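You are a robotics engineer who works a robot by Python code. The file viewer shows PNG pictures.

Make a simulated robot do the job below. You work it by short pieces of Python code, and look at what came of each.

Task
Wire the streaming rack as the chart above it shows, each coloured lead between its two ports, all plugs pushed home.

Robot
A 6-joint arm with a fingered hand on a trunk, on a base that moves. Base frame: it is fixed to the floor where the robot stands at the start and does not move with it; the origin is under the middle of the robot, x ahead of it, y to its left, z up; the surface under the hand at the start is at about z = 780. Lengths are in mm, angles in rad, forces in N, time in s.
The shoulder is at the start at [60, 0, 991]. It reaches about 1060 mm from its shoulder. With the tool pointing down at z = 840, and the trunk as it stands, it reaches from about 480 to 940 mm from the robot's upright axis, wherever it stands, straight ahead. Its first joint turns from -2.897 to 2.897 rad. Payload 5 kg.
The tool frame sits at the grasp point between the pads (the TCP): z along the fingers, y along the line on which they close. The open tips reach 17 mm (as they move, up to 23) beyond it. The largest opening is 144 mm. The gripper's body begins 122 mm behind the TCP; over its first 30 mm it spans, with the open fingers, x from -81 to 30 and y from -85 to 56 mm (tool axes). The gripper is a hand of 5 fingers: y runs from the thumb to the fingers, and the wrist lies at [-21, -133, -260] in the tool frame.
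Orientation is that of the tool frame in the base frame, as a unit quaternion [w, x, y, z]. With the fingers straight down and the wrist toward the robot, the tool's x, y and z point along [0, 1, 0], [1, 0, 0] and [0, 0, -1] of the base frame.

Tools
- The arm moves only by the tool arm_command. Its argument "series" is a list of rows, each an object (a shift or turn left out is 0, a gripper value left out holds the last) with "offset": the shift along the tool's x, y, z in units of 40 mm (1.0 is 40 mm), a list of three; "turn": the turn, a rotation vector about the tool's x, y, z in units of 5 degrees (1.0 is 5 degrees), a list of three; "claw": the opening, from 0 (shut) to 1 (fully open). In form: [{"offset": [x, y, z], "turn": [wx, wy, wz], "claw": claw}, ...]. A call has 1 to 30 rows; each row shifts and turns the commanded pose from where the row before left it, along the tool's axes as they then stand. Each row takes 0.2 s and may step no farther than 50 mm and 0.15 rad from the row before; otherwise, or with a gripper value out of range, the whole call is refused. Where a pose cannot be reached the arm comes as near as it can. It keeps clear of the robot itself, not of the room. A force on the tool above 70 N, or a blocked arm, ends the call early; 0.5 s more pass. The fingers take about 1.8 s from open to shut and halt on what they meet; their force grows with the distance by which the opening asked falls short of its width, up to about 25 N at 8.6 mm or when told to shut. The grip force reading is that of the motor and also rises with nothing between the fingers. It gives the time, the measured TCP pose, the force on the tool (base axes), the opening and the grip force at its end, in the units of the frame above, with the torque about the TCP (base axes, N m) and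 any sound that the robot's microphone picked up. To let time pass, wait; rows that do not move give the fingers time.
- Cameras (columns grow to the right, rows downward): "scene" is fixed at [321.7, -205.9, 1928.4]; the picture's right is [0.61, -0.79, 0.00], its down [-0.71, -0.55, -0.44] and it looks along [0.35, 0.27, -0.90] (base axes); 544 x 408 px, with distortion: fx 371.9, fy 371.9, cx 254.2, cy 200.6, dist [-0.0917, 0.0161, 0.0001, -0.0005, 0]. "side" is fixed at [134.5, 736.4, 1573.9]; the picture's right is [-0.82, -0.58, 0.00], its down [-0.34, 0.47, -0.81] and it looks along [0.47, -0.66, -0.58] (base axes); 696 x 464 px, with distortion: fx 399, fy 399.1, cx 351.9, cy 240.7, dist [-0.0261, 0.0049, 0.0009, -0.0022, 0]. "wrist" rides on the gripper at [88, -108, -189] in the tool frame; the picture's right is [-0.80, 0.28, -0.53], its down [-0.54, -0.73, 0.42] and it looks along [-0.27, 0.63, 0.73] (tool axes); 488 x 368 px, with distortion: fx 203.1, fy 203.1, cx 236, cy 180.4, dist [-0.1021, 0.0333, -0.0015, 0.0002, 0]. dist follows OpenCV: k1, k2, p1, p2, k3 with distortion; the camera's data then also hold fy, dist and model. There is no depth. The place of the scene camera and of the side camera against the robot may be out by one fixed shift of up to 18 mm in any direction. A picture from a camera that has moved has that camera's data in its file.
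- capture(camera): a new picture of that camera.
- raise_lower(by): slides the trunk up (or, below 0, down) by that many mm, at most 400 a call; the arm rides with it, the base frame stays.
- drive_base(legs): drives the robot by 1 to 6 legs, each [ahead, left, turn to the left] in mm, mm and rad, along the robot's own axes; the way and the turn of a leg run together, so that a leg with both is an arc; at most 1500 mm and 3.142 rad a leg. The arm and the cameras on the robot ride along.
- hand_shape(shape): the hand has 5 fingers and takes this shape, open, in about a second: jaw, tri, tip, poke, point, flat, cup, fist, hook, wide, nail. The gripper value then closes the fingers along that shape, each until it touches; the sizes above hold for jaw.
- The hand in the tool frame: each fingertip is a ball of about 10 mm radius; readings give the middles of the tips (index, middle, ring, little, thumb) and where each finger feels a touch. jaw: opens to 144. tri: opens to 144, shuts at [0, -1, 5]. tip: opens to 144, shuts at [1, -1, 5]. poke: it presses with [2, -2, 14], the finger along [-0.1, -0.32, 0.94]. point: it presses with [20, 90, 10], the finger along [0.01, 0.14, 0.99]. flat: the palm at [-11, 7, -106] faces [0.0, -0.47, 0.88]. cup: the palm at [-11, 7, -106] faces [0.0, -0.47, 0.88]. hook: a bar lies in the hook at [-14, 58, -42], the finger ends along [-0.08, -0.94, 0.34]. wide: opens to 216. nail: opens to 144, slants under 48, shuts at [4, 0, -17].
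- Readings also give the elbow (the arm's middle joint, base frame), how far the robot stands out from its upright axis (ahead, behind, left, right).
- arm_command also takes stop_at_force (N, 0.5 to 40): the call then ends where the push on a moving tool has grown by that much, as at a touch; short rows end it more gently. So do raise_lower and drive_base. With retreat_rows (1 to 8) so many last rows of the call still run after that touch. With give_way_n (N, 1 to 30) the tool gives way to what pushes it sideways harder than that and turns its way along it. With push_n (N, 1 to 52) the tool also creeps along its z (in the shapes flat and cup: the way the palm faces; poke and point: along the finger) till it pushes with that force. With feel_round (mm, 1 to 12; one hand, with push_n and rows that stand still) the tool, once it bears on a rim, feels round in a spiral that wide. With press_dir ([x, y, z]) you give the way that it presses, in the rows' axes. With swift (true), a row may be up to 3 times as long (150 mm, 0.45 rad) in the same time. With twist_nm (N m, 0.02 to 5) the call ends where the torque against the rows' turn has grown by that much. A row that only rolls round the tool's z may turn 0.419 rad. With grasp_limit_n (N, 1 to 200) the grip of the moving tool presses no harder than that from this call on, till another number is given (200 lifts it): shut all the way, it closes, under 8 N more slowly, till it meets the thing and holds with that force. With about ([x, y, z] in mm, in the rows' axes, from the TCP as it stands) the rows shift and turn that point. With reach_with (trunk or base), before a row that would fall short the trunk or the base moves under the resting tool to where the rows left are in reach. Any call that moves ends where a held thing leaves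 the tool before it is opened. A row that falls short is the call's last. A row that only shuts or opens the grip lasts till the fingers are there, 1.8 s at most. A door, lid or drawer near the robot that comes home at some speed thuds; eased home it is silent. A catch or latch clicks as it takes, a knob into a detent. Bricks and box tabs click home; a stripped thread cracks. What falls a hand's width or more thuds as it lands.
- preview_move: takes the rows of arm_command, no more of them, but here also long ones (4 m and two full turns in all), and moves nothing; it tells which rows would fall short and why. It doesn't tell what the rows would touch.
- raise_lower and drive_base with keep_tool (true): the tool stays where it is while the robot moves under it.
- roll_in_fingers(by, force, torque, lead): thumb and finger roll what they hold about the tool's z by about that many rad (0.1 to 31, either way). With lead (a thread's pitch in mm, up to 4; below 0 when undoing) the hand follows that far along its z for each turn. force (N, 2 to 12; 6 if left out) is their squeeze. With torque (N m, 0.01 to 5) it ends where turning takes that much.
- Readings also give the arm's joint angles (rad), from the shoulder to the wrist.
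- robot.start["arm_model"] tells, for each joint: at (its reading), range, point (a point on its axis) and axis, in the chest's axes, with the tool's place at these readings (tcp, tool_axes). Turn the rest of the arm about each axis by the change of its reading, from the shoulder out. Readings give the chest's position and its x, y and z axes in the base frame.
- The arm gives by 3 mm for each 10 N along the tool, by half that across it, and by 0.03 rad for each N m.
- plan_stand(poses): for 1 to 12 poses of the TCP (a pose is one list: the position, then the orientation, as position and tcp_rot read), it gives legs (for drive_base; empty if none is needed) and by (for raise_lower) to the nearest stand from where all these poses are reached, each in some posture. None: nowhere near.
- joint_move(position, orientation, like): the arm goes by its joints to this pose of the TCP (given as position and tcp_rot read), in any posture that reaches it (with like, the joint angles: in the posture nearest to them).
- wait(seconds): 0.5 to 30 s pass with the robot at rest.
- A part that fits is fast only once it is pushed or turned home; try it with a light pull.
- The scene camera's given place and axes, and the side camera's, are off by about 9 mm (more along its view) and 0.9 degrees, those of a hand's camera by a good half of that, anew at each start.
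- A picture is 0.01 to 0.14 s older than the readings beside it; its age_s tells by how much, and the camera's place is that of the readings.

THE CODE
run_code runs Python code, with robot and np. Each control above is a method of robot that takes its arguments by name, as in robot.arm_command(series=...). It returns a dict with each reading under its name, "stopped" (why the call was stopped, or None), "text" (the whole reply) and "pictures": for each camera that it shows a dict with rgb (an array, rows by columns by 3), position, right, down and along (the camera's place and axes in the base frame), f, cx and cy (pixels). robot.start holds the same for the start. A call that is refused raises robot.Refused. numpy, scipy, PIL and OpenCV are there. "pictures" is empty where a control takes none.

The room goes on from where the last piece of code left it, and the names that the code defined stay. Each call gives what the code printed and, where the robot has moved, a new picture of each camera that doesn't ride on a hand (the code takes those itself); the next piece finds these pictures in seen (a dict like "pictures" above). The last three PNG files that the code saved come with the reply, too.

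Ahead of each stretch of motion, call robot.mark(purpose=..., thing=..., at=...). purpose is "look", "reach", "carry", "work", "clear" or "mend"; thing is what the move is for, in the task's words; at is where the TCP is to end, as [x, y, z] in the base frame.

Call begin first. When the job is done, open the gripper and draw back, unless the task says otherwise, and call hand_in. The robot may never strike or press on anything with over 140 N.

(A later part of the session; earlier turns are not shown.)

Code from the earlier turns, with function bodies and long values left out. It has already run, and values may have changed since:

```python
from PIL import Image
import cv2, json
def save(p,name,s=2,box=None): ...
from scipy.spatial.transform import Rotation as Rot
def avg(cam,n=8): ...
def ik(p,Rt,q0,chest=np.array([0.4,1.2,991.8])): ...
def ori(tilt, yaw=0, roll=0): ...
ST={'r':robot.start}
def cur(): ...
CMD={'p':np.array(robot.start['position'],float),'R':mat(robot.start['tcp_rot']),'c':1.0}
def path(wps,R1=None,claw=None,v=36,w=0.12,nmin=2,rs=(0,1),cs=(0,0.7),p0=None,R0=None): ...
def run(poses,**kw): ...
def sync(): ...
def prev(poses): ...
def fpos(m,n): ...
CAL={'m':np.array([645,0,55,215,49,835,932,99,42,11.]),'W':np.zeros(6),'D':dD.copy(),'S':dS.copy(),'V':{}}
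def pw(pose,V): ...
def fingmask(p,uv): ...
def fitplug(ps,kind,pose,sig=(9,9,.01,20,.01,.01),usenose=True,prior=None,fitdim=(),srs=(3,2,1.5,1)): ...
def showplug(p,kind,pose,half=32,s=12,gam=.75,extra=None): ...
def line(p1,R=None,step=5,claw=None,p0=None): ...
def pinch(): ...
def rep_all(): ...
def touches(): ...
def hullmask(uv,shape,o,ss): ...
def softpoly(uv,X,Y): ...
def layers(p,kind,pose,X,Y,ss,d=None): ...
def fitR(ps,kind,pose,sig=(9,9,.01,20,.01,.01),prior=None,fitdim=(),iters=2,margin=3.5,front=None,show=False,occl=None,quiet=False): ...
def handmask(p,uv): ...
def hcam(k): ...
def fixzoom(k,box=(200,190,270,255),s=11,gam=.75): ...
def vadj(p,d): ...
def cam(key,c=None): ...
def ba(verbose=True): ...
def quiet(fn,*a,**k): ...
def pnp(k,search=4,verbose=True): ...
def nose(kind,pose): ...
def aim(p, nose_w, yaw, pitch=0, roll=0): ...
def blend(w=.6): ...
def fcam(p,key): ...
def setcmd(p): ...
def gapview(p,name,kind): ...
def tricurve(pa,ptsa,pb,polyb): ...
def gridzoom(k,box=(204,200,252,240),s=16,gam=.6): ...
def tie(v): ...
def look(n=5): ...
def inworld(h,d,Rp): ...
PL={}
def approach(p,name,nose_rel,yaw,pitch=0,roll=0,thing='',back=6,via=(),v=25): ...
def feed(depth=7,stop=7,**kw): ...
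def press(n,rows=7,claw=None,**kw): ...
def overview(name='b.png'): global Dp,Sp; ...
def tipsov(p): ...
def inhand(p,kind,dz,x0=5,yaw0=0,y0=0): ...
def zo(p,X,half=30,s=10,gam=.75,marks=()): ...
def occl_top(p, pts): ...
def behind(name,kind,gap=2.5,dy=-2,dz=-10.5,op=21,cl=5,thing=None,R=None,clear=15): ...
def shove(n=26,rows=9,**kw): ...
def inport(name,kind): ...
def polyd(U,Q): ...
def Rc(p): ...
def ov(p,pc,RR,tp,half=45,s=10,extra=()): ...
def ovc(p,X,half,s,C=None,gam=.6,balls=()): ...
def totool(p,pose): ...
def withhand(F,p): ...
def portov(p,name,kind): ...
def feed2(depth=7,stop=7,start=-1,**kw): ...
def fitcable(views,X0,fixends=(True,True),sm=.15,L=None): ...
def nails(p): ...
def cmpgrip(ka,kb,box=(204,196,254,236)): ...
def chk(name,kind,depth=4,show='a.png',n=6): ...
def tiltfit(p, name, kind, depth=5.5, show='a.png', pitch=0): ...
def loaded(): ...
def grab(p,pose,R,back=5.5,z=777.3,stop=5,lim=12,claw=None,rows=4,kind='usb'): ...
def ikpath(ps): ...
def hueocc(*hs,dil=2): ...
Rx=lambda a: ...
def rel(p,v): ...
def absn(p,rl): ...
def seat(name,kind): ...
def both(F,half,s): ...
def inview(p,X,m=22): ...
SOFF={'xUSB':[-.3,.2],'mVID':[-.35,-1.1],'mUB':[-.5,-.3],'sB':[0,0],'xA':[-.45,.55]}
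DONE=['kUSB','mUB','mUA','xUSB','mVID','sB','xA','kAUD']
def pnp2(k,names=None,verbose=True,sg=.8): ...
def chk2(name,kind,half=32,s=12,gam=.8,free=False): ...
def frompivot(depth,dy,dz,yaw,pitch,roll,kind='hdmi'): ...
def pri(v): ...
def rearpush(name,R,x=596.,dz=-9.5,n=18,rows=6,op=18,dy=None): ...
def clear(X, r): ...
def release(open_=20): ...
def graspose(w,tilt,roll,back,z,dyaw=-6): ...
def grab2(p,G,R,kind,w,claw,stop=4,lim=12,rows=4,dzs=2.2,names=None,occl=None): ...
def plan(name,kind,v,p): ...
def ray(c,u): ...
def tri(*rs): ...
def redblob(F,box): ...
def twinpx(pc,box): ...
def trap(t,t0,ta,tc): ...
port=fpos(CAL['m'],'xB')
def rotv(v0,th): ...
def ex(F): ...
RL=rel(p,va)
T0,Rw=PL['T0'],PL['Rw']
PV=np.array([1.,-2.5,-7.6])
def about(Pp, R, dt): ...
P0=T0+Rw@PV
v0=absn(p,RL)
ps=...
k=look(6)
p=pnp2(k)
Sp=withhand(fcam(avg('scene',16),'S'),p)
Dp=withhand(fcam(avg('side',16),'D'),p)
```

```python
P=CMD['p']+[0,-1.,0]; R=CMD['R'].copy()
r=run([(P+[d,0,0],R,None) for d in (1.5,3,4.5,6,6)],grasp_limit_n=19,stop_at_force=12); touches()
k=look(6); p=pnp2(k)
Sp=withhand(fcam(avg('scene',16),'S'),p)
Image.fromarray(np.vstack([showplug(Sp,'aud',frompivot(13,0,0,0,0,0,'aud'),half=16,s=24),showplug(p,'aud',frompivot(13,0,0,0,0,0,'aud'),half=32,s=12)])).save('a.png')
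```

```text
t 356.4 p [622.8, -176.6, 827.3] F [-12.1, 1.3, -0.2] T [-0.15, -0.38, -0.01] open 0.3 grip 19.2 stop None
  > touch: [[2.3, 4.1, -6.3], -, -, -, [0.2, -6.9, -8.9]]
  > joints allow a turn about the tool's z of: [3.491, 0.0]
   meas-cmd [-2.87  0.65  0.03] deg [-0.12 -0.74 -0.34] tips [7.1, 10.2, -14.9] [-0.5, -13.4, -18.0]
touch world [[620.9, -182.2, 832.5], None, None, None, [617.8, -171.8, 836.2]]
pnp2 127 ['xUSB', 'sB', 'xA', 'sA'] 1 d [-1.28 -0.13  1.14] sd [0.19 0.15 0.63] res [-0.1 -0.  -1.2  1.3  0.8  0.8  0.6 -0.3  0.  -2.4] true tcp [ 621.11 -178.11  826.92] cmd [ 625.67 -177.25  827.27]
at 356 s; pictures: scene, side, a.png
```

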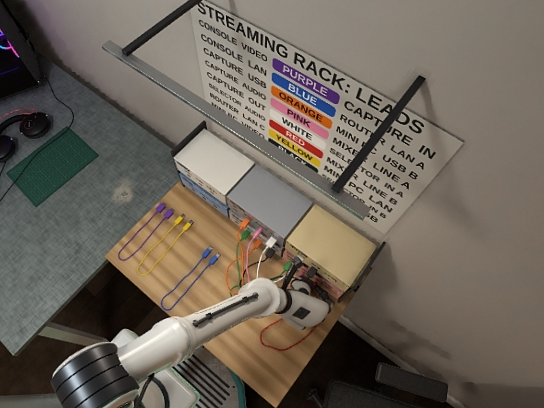

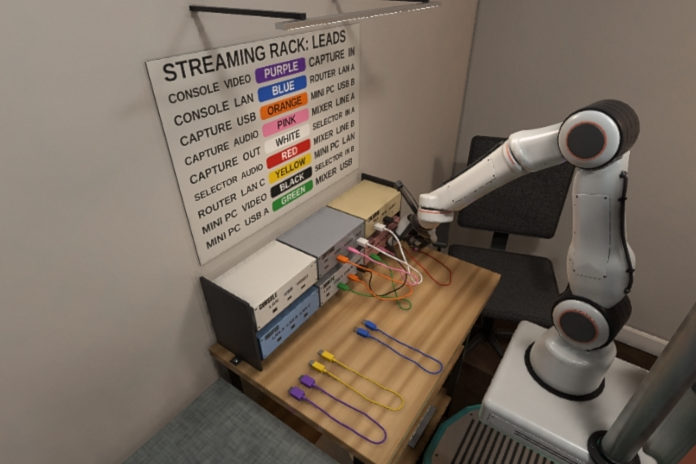

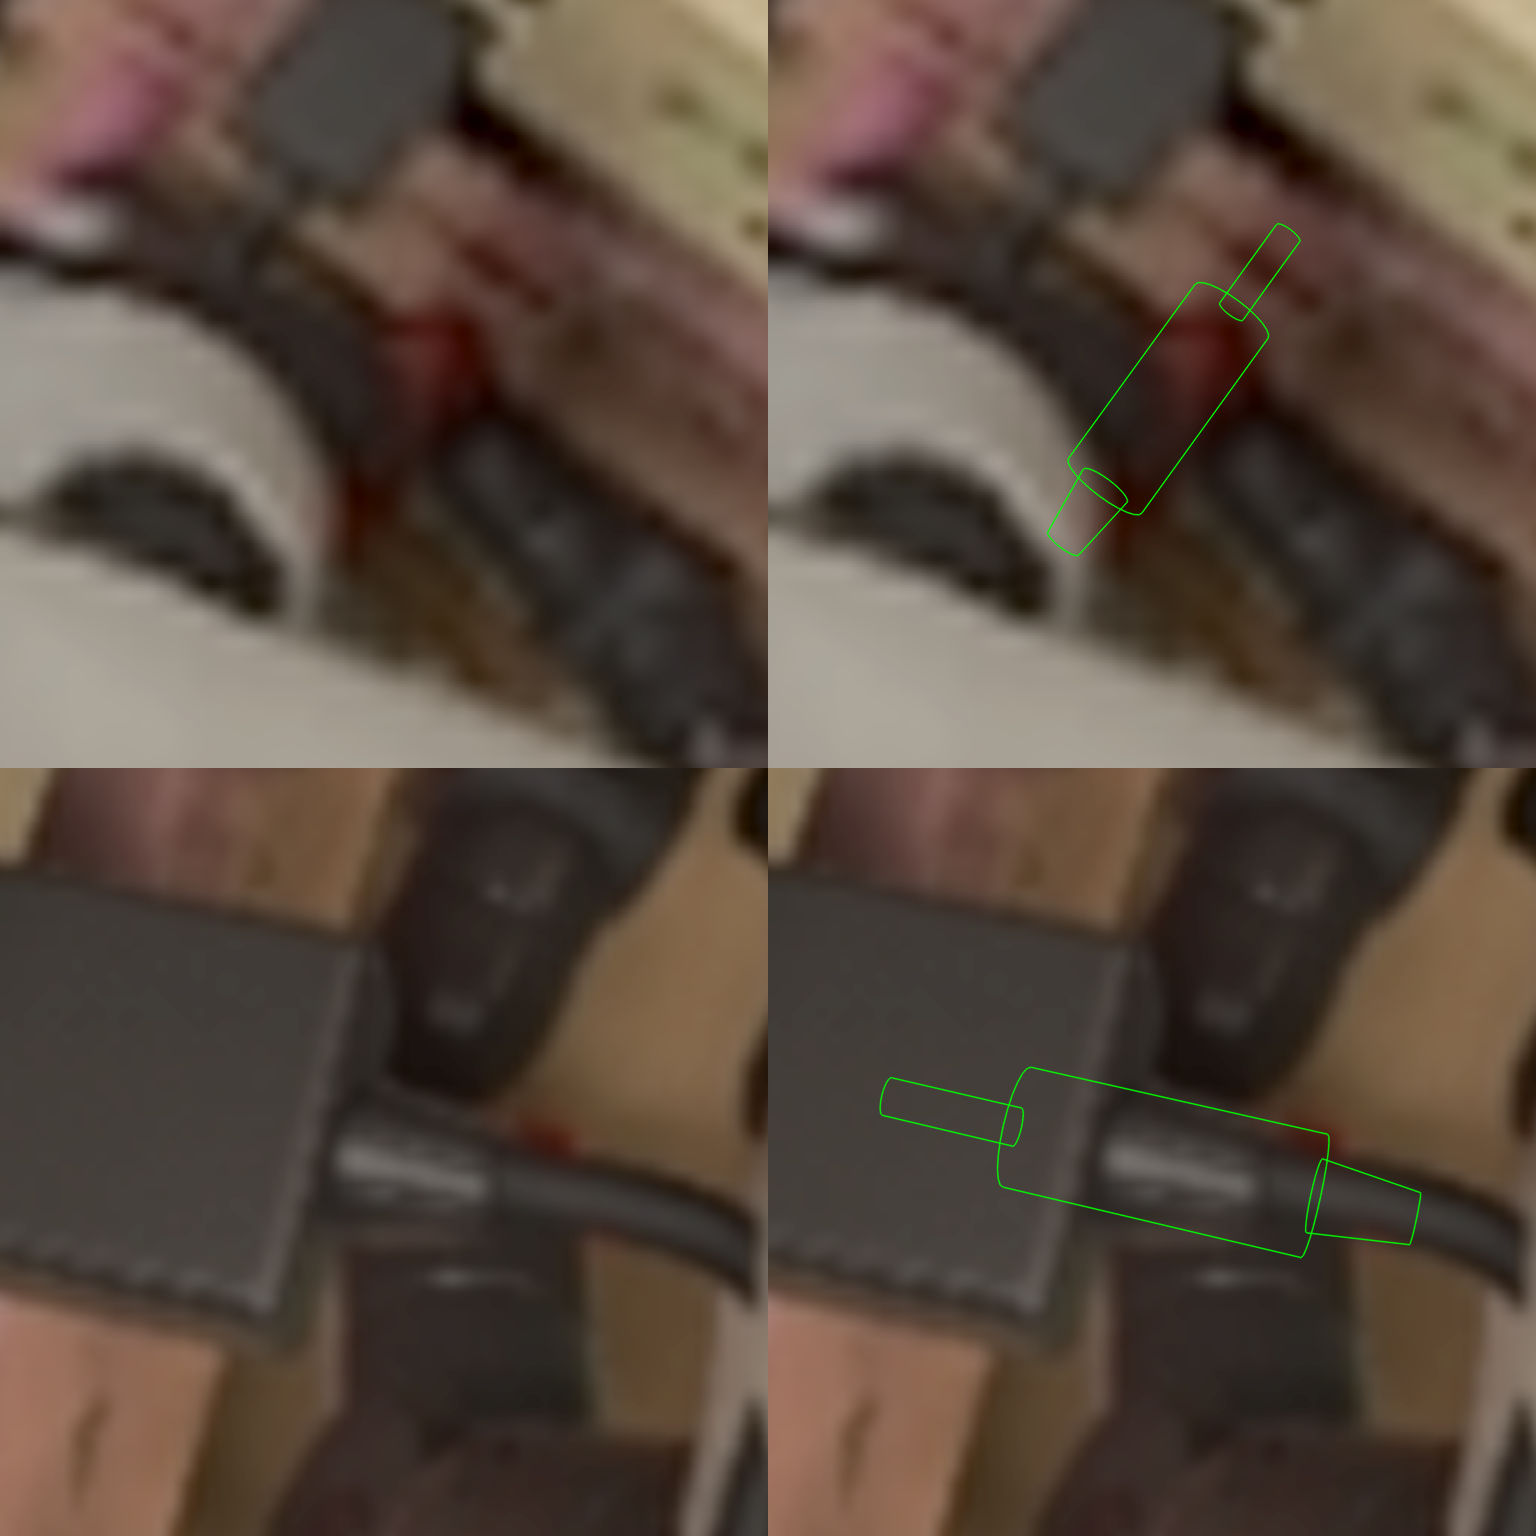

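```python
def audpush(name,R,x=596.,dzr=10.5,n=18,rows=6,lim=9):
    port=fpos(CAL['m'],name); sync(); P=CMD['p'].copy(); up=np.cross([1,0,0],-R[:,1]); up/=np.linalg.norm(up)
    G=port-dzr*up+R[:,1]*.9; G[0]=x+port[0]-634.5; print(G)
    robot.mark(purpose='work',thing=PL['thing'],at=[float(a) for a in G+[6,0,0]])
    ps=[(P+[-2,0,0],CMD['R'],13/140),(P+[-4,0,0],CMD['R'],13/140)]
    ps+=path([G],R,v=9,p0=ps[-1][0])+[(G,R,0.),(G,R,0.)]
    r=run(ps,grasp_limit_n=lim); touches()
    r=shove(n,rows,grasp_limit_n=14)
    k=look(6); p=pnp2(k); return k,p
k,p=audpush('xB',Rx(15)@ori(28,-4))
Sp=withhand(fcam(avg('scene',16),'S'),p)
Image.fromarray(np.vstack([showplug(Sp,'aud',frompivot(13,0,0,0,0,0,'aud'),half=16,s=24),showplug(p,'aud',frompivot(13,0,0,0,0,0,'aud'),half=32,s=12)])).save('a.png')
```

```text
[ 595.23 -176.13  824.71]
t 359.2 p [598.2, -177.2, 824.1] F [-2.0, 0.0, -0.1] T [-0.03, 0.0, 0.02] open 0.3 grip 5.0 stop None
  > mean force: [-1.51, -0.16, 0.18]
  > touch: [[7.3, 0.6, -9.9], -, -, -, [7.8, -7.3, -7.8]]
  > joints allow a turn about the tool's z of: [3.142, -0.349]
   meas-cmd [ 2.97 -1.07 -0.61] deg [0.   0.73 0.11] tips [5.3, 6.2, -16.0] [3.0, -13.7, -19.0]
touch world [[600.1, -181.0, 835.6], None, None, None, [602.1, -173.1, 836.1]]
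t 360.5 p [600.1, -177.8, 822.2] F [-17.4, 1.9, -0.4] T [-0.04, -0.29, 0.0] open 0.3 grip 4.9 stop None
  > mean force: [-11.36, 0.34, 0.22]
  > touch: [[9.1, 0.5, -6.8], -, -, -, [8.7, -7.5, -8.9]]
  > joints allow a turn about the tool's z of: [3.142, -0.349]
  > heard: snap
   meas-cmd [ 4.87 -1.67 -2.51] deg [-0.1   0.53 -0.06] tips [5.8, 6.8, -15.9] [3.0, -13.7, -19.0]
touch world [[605.0, -181.3, 831.9], None, None, None, [604.2, -173.9, 835.6]]
pnp2 128 ['sB', 'xA', 'sA'] 2 d [-1.59  1.   -0.34] sd [0.17 0.16 0.17] res [ 0.4  2.1 -0.7  0.2 -0.1 -0.8 -0.9  0.1  1.6 -0.2] true tcp [ 599.46 -178.02  823.33] cmd [ 595.23 -176.13  824.71]
at 361 s; pictures: scene, side, a.png
```

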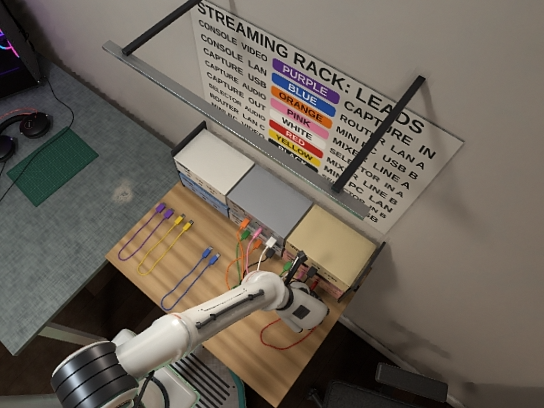

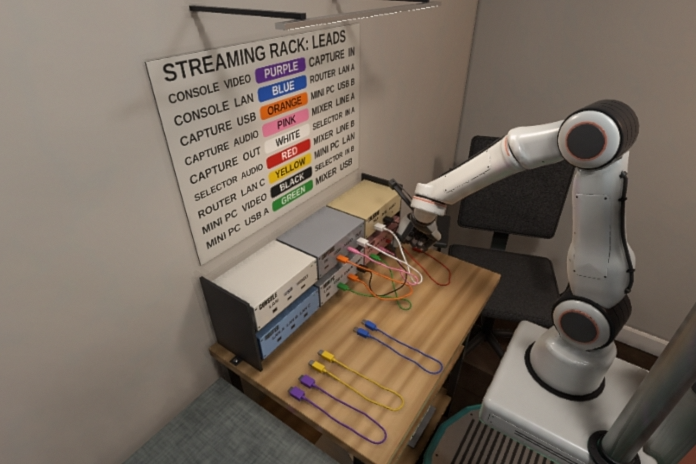

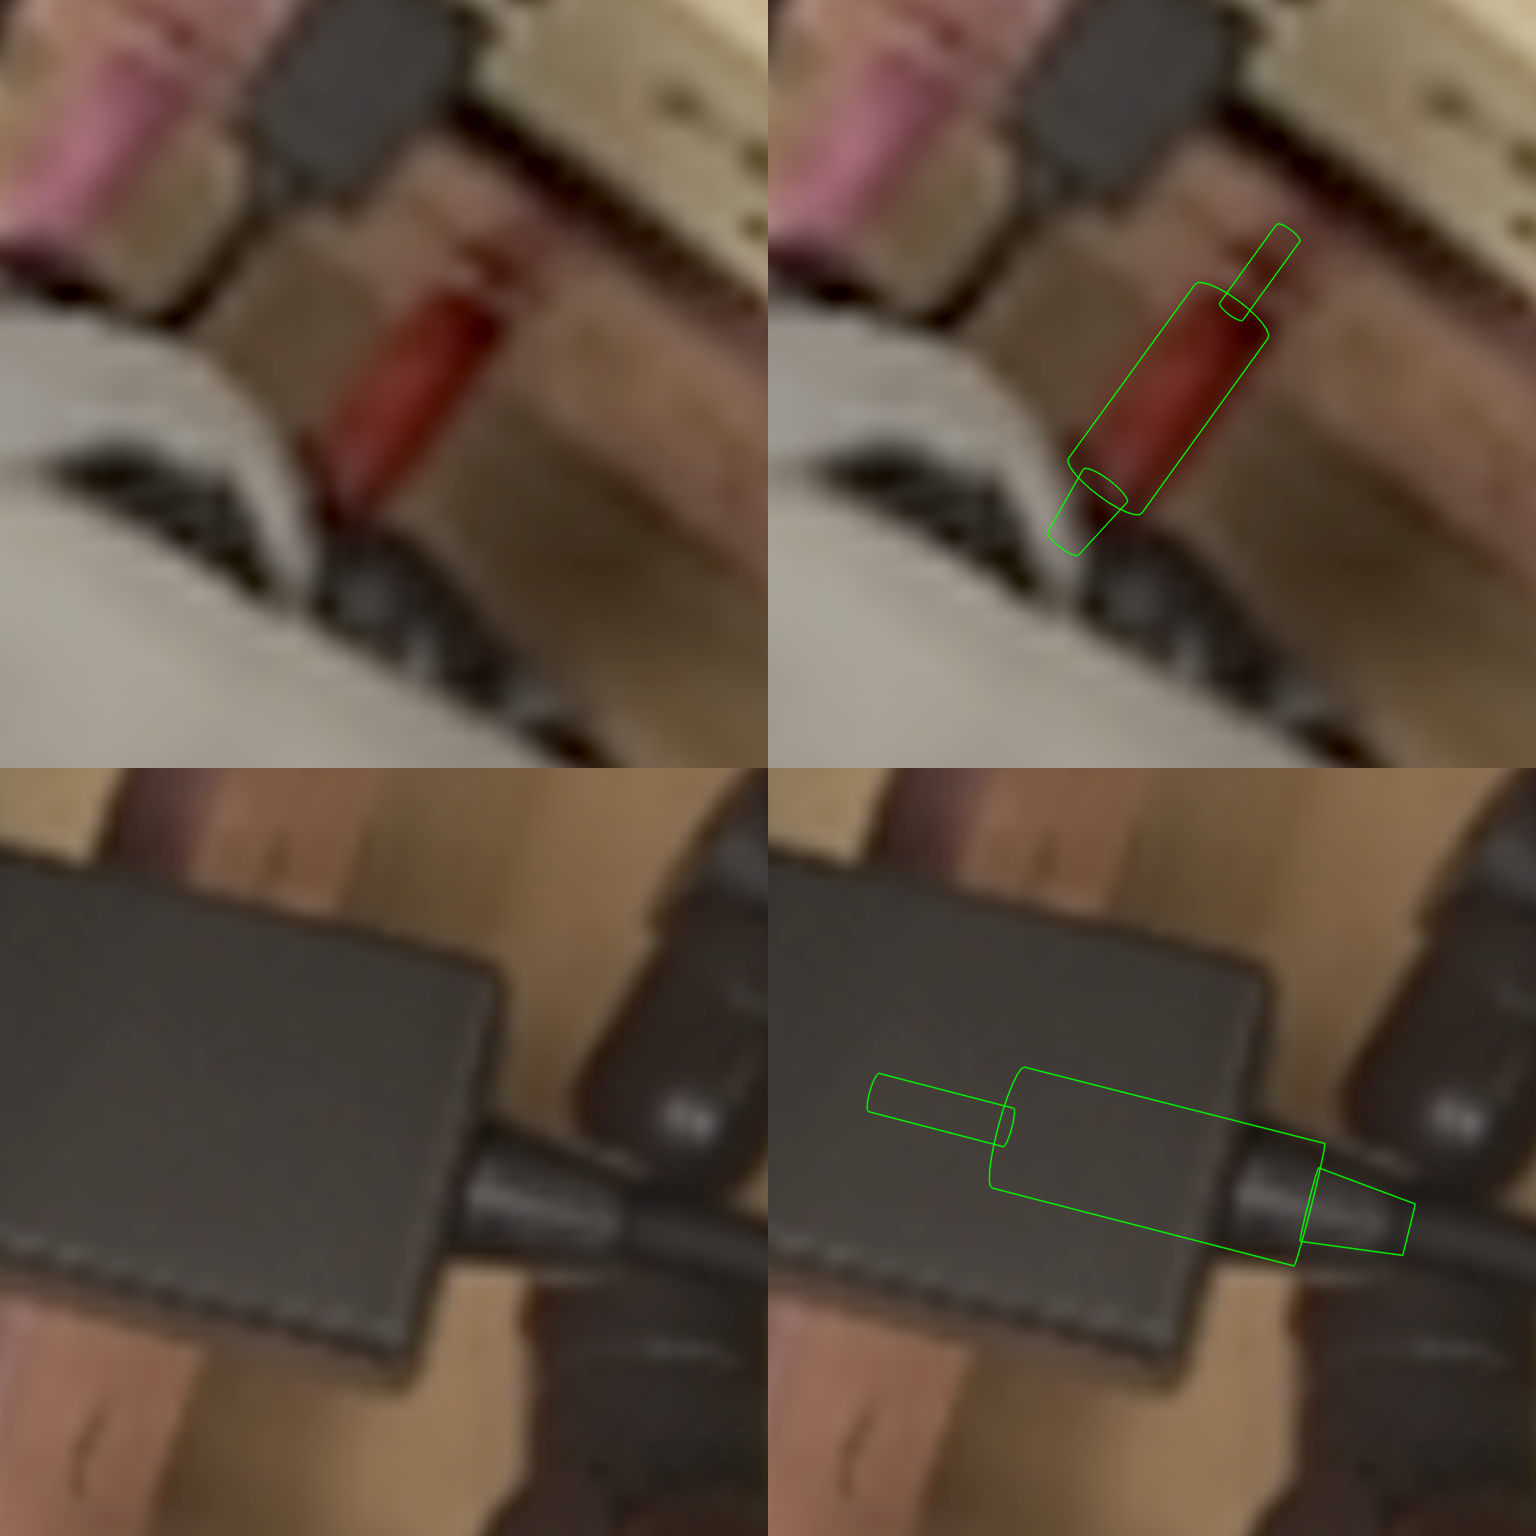

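```python
DONE.append('xB'); SOFF['xB']=[-.4,0]
loaded(); Q=p['tcp'].copy(); R=CMD['R'].copy(); print(CMD['p'],Q)
robot.mark(purpose='clear',thing='red lead, first plug',at=[588.,-180.,840.])
r=run([(Q+[1,0,0],R,10/140),(Q+[-1,0,0],R,18/140),(Q+[-4,0,5],R,20/140)],grasp_limit_n=12)
PL['thing']='red lead, second plug'
G,Rg=graspose(np.array([582,-263,785.8,-5,0,0]),28,0,6,800,dyaw=-4)
P=CMD['p'].copy(); robot.mark(purpose='reach',thing=PL['thing'],at=[float(x) for x in G])
ps=path([P+[-8,-4,13],[582,-225,846],[577,-258,828],G],Rg,claw=20/140,v=24,rs=(0.2,.9))
print(len(ps)); ikpath(ps)
r=run(ps); touches()
k=look(6); p=pnp2(k)
Sp=withhand(fcam(avg('scene',6),'S'),p); Dp=withhand(fcam(avg('side',6),'D'),p)
v=fitR([p],'aud',[582,-263,785.8,-5,0,0])
Image.fromarray(showplug(p,'aud',v,half=40,s=10)).save('a.png'); save(p,'c.png',2); print(nails(p))
Image.fromarray(np.hstack([gapview(p,'xB','aud'),gapview(p,'sB','hdmi')])).save('b.png')
```

```text
[ 605.84 -178.37  822.28] [ 599.46 -178.02  823.33]
t 362.1 p [596.8, -175.0, 831.2] F [-0.3, -0.8, 0.1] T [-0.03, -0.03, 0.01] open 22.6 grip 0.0 stop None
  > joints allow a turn about the tool's z of: [3.142, -0.349]
   meas-cmd [1.34 3.02 2.87] deg [-0.03 -0.01  0.11] tips [3.9, 21.5, -15.6] [2.6, -22.6, -18.3]
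7
max err 4.093819103520234e-13
t 363.8 p [577.6, -262.4, 800.3] F [-0.7, -0.5, 0.3] T [-0.02, -0.01, 0.0] open 22.6 grip 0.1 stop None
  > joints allow a turn about the tool's z of: [2.967, -0.524]
   meas-cmd [1.63 0.72 0.3 ] deg [0.2 0.5 0.3] tips [3.9, 21.5, -15.6] [2.6, -22.6, -18.3]
pnp2 129 ['sB', 'xB'] 3 d [-0.62  0.89 -0.61] sd [0.2  0.18 0.23] res [ 1.6  0.5  2.8 -0.2 -2.2 -0.3 -1.6 -0.9 -0.3  0.4] true tcp [ 576.32 -262.21  802.22] cmd [ 575.97 -263.12  800.  ]
aud pose [ 579.74 -258.71  785.8    -7.58   -0.     -0.  ] sd [0.43 0.62 0.01 3.74 0.01 0.01] rms 0.27 {}
[array([ 574.57, -276.61,  809.88]), array([ 576.99, -247.55,  810.78])]
at 364 s; pictures: scene, side, a.png, c.png, b.png
```

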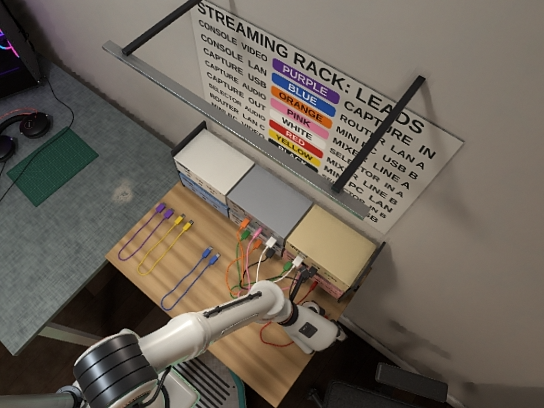

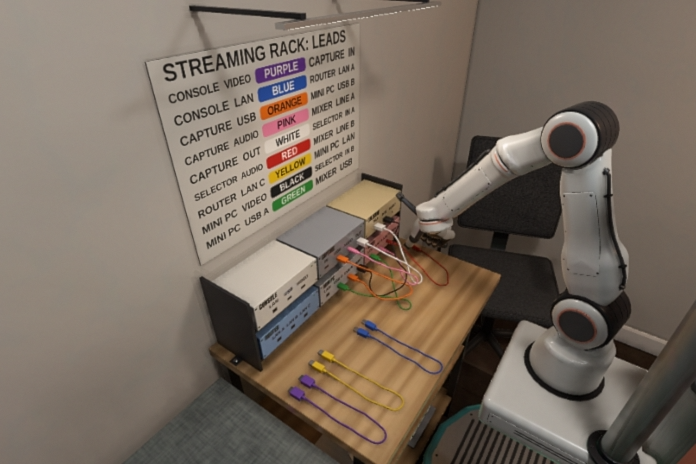

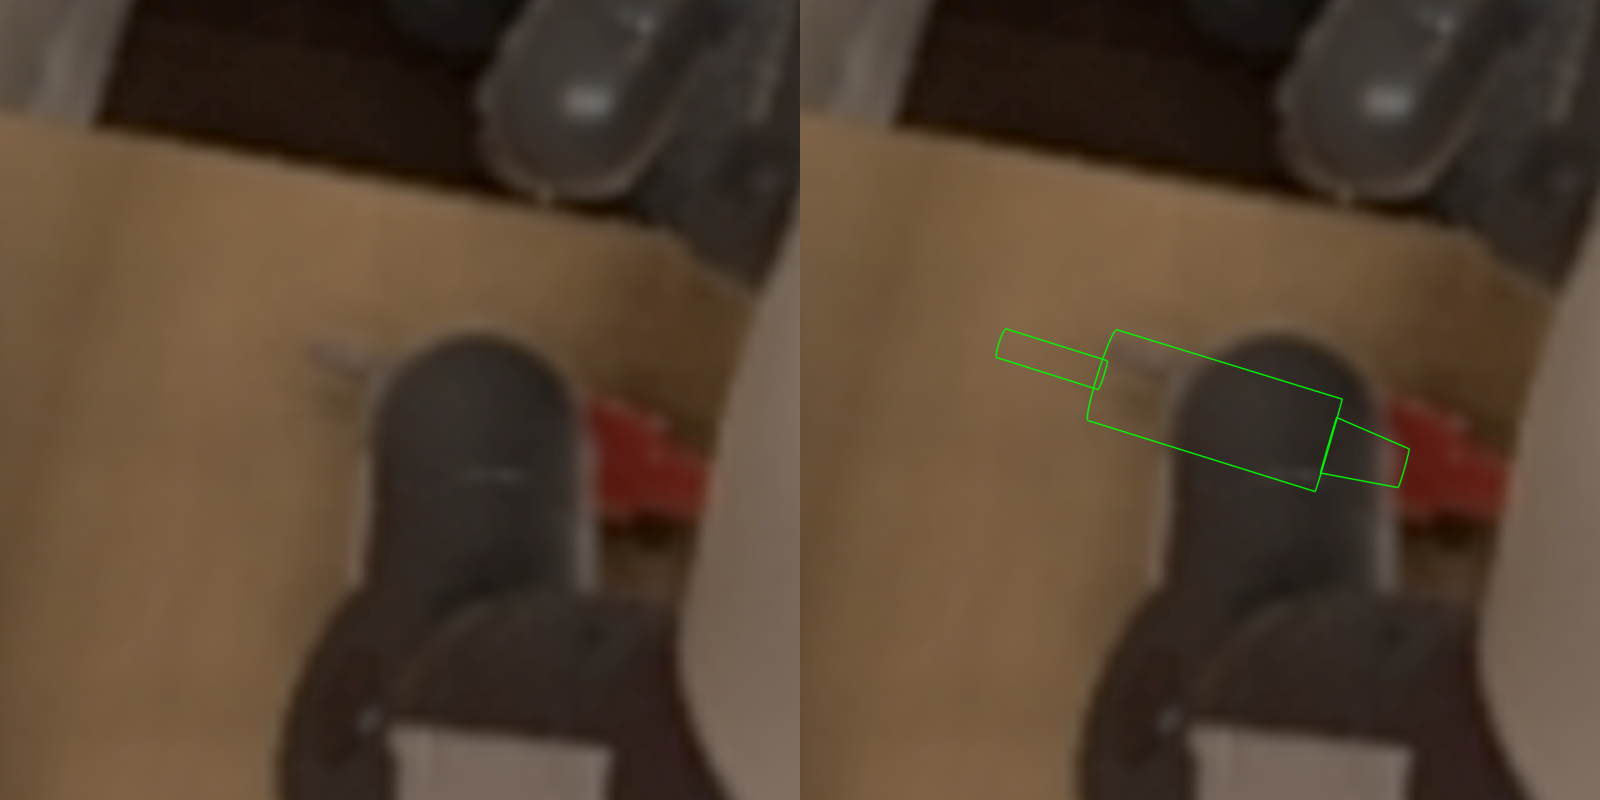

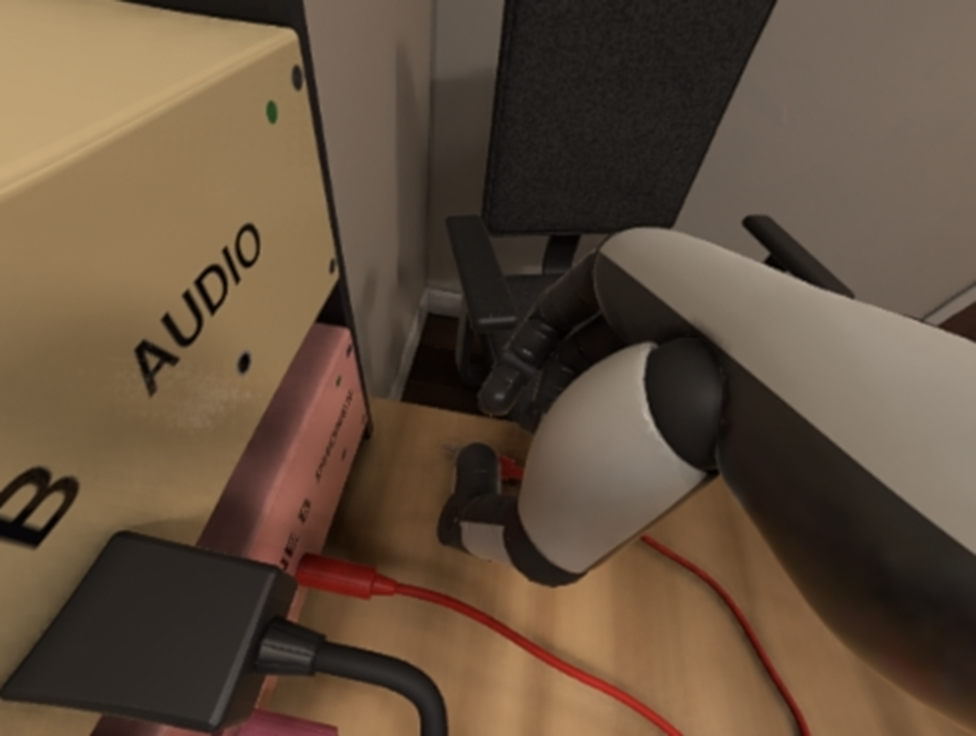

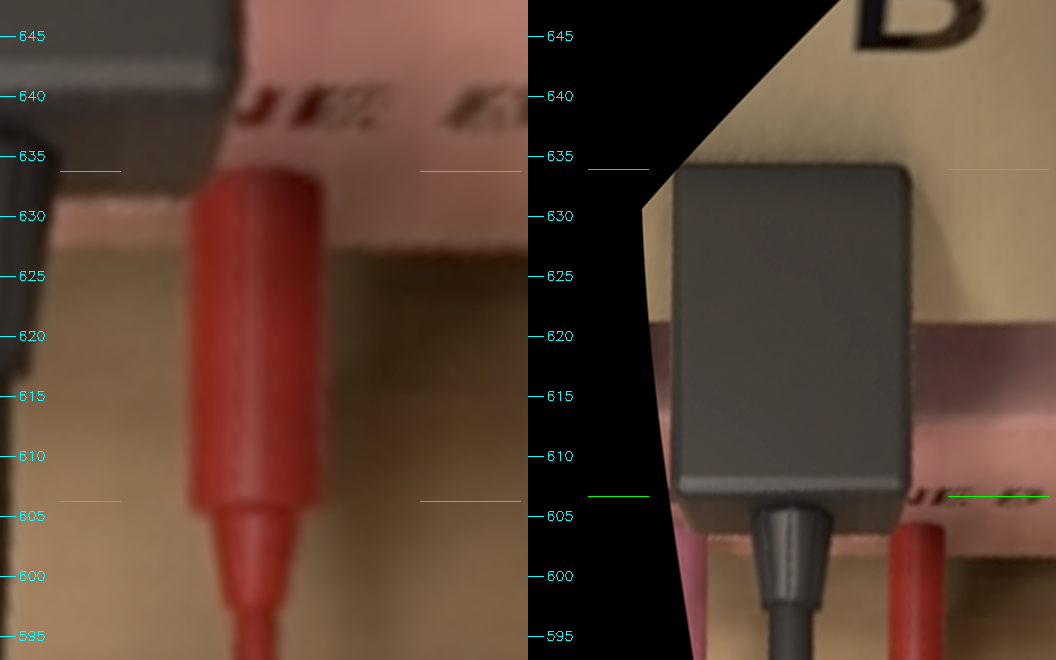

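```python
import inspect
print(cur(), PL, DONE)
```

```text
(array([ 577.6, -262.4,  800.3]), array([[ 0.88, -0.15,  0.46],
       [-0.14, -0.99, -0.07],
       [ 0.46, -0.  , -0.89]])) {'T0': array([ 599.11, -176.97,  823.09]), 'Rw': array([[ 0.92, -0.01,  0.39],
       [-0.11, -0.96,  0.24],
       [ 0.37, -0.27, -0.89]]), 'name': 'xB', 'nt': array([36.48, -2.64,  2.41]), 'thing': 'red lead, second plug'} ['kUSB', 'mUB', 'mUA', 'xUSB', 'mVID', 'sB', 'xA', 'kAUD', 'sA', 'kOUT', 'xB']
at 364 s; pictures: none, as the robot has not moved
```

```python
v=fitR([p],'aud',[565,-258,785.8,-8,0,0])
Image.fromarray(showplug(p,'aud',v,half=40,s=10)).save('a.png')
Image.fromarray(cv2.resize(p['rgb'],None,fx=2.5,fy=2.5,interpolation=cv2.INTER_CUBIC)).save('c.png')
overview()
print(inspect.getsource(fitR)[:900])
print(nails(p))
```

```text
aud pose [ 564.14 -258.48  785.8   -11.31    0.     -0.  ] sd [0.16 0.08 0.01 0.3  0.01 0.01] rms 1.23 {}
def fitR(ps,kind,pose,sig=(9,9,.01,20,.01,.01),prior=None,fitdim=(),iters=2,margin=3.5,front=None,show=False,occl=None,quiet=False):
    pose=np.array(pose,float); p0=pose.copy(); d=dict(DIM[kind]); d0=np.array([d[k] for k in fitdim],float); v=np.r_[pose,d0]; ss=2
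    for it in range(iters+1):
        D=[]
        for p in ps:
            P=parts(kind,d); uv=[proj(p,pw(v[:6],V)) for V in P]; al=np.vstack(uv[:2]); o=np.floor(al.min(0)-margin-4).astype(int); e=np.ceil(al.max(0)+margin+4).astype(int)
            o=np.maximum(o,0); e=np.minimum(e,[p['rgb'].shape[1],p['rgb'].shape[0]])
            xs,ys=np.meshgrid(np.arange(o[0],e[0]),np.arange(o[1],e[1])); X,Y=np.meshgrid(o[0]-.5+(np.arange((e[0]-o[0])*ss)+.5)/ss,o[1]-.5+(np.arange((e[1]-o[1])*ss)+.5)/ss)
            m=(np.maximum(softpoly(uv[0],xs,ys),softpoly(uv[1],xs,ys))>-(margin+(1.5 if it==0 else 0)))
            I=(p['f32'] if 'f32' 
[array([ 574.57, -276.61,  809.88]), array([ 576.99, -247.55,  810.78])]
at 364 s; pictures: a.png, c.png, b.png
```

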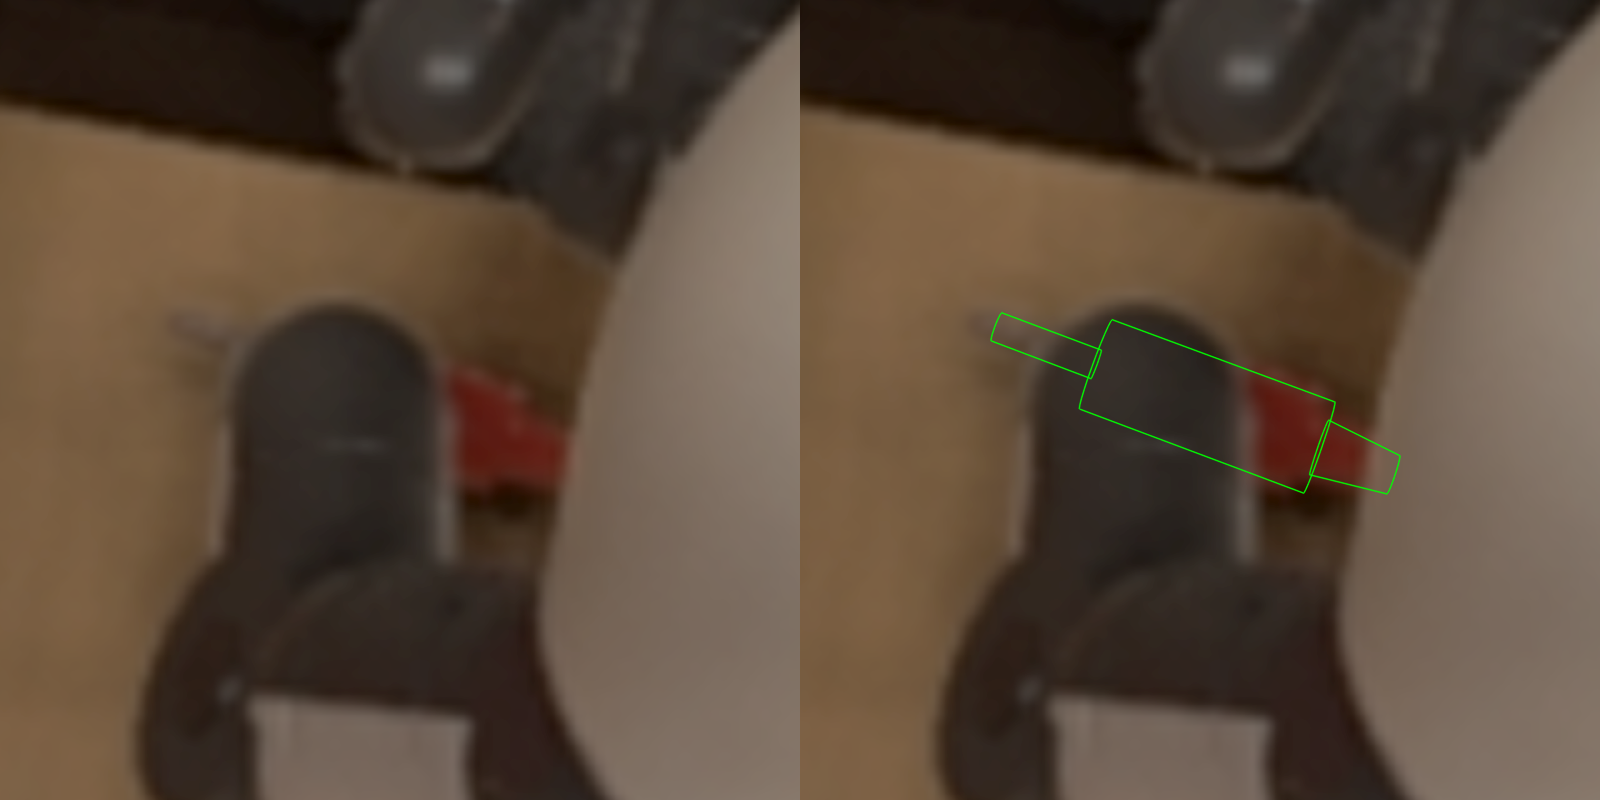

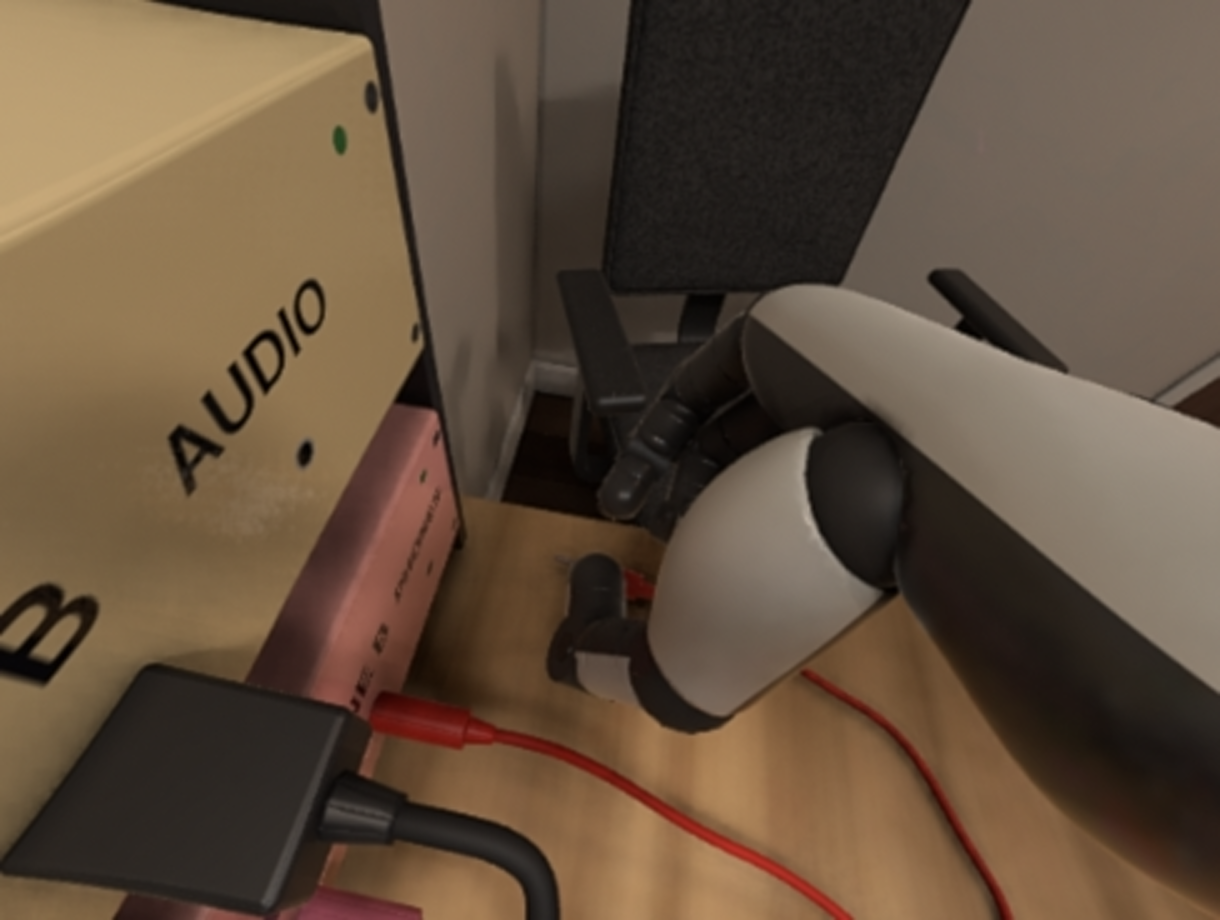

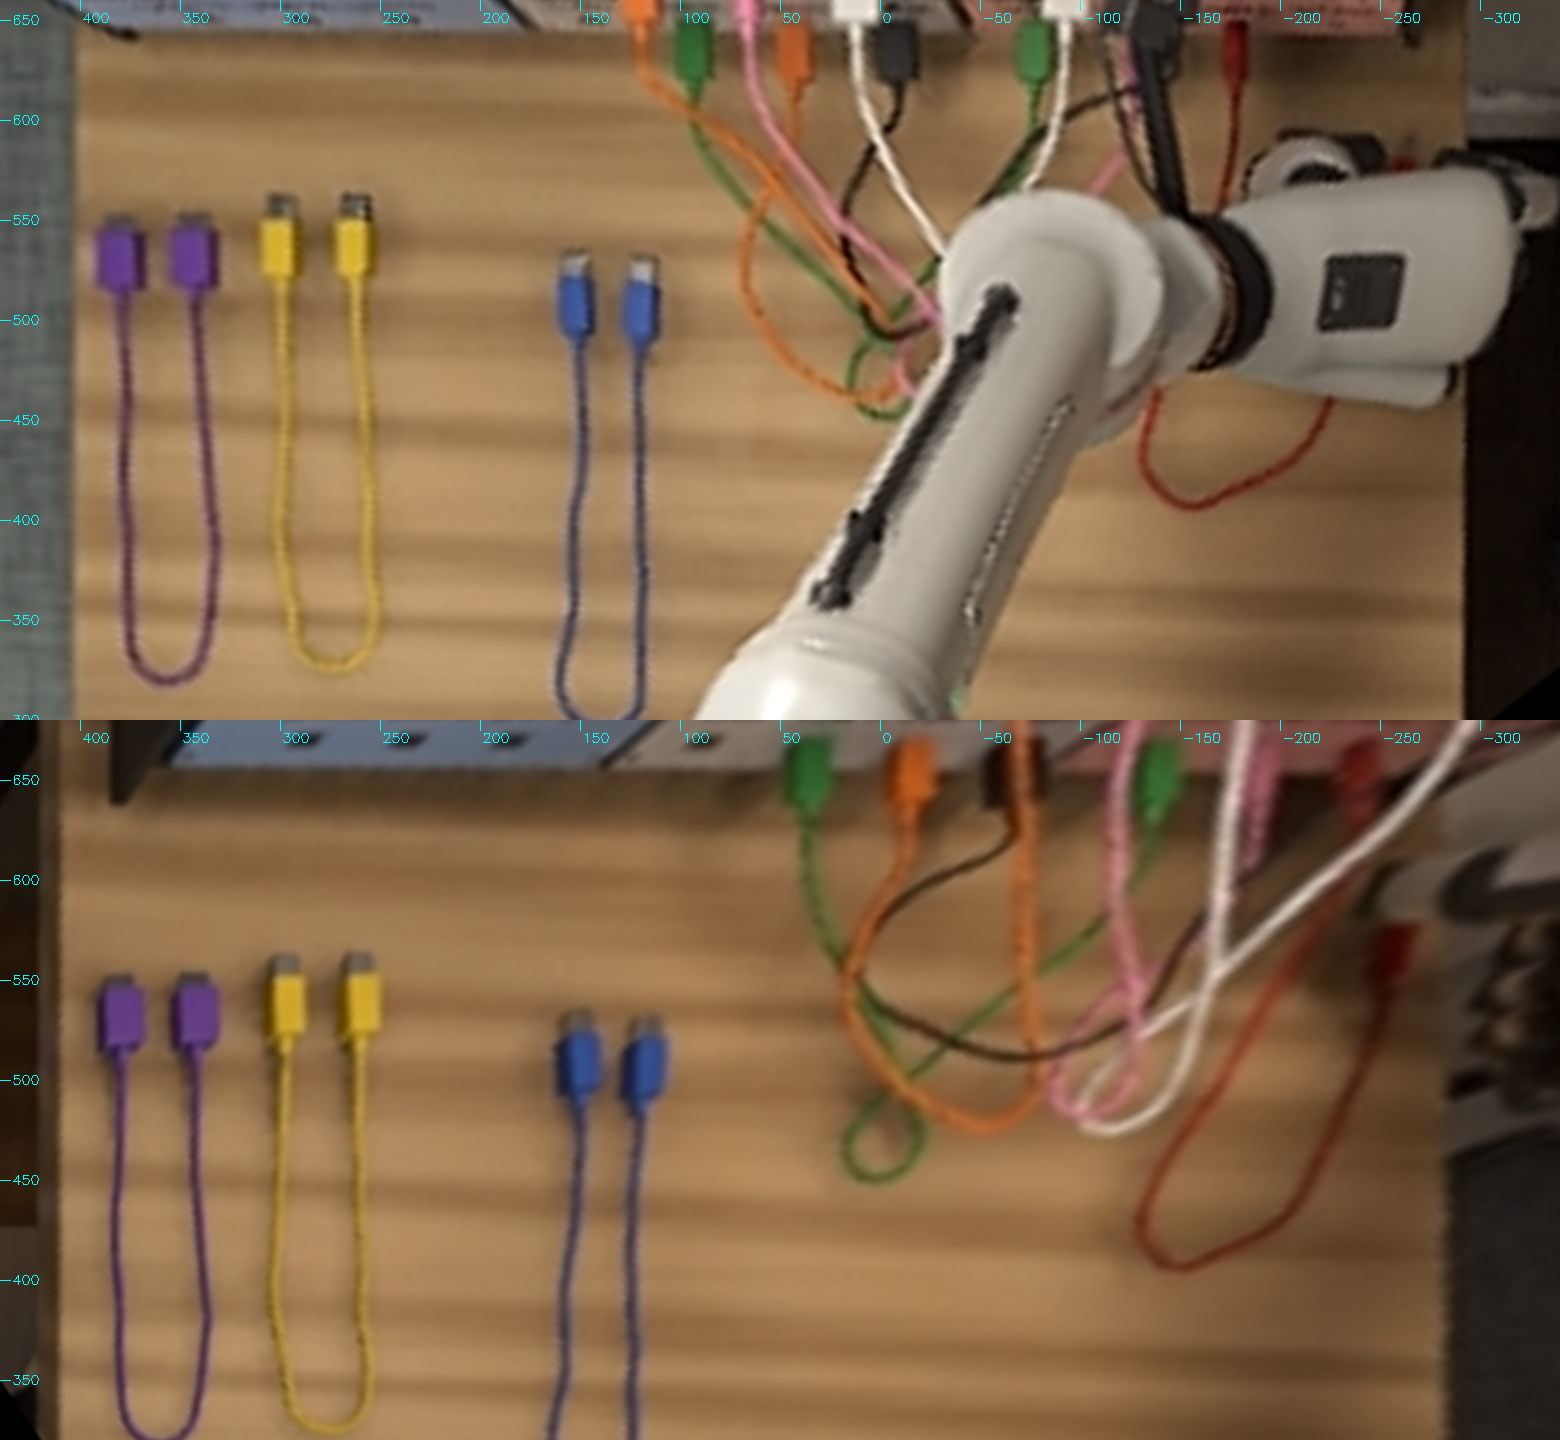

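```python
w=np.array([565.5,-258.7,785.8,-11,0,0])
G,R=graspose(w,28,0,6,777.5,dyaw=-5); print(G)
out=grab2(p,G,R,'aud',w,18/140)
if out: k,p,v=out
```

```text
[ 559.49 -258.2   777.5 ]
t 365.8 p [560.6, -257.1, 777.5] F [0.7, 0.2, -0.2] T [0.05, 0.04, 0.01] open 18.0 grip 0.1 stop None
  > joints allow a turn about the tool's z of: [2.967, -0.524]
   meas-cmd [1.11 1.1  0.  ] deg [-0.09 -0.17 -0.37] tips [4.5, 18.3, -15.8] [2.5, -21.0, -17.8]
t 367.8 p [560.8, -257.2, 777.7] F [0.3, -0.2, 0.4] T [-0.03, 0.02, 0.0] open 3.9 grip 5.7 stop None
  > mean force: [-0.04, -0.03, -0.09]
  > touch: [[1.0, 4.0, -9.4], -, -, -, [2.0, -6.5, -7.4]]
  > joints allow a turn about the tool's z of: [2.967, -0.524]
   meas-cmd [1.31 1.   0.2 ] deg [ 0.03 -0.08 -0.35] tips [5.5, 12.1, -14.5] [4.1, -14.8, -18.2]
touch world [[556.3, -260.1, 786.5], None, None, None, [561.0, -250.5, 785.2]]
pnp2 130 ['xB'] 3 d [-1.   -0.55  0.7 ] sd [0.24 0.24 0.24] res [ 4.  -1.2 -0.6  0.7  0.8 -0.7 -0.7  0. ] true tcp [ 559.72 -257.32  778.52] cmd [ 559.49 -258.2   777.5 ]
aud pose [ 566.76 -258.85  785.8   -14.22    0.      0.  ] sd [0.04 0.06 0.01 0.29 0.01 0.01] rms 1.28 {}
tcp in plug [-7.2  -0.25 -7.28] nails [array([-5.12, -5.42,  0.17]), array([-7.19,  6.57,  1.88])]
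at 368 s; pictures: scene, side, a.png
```

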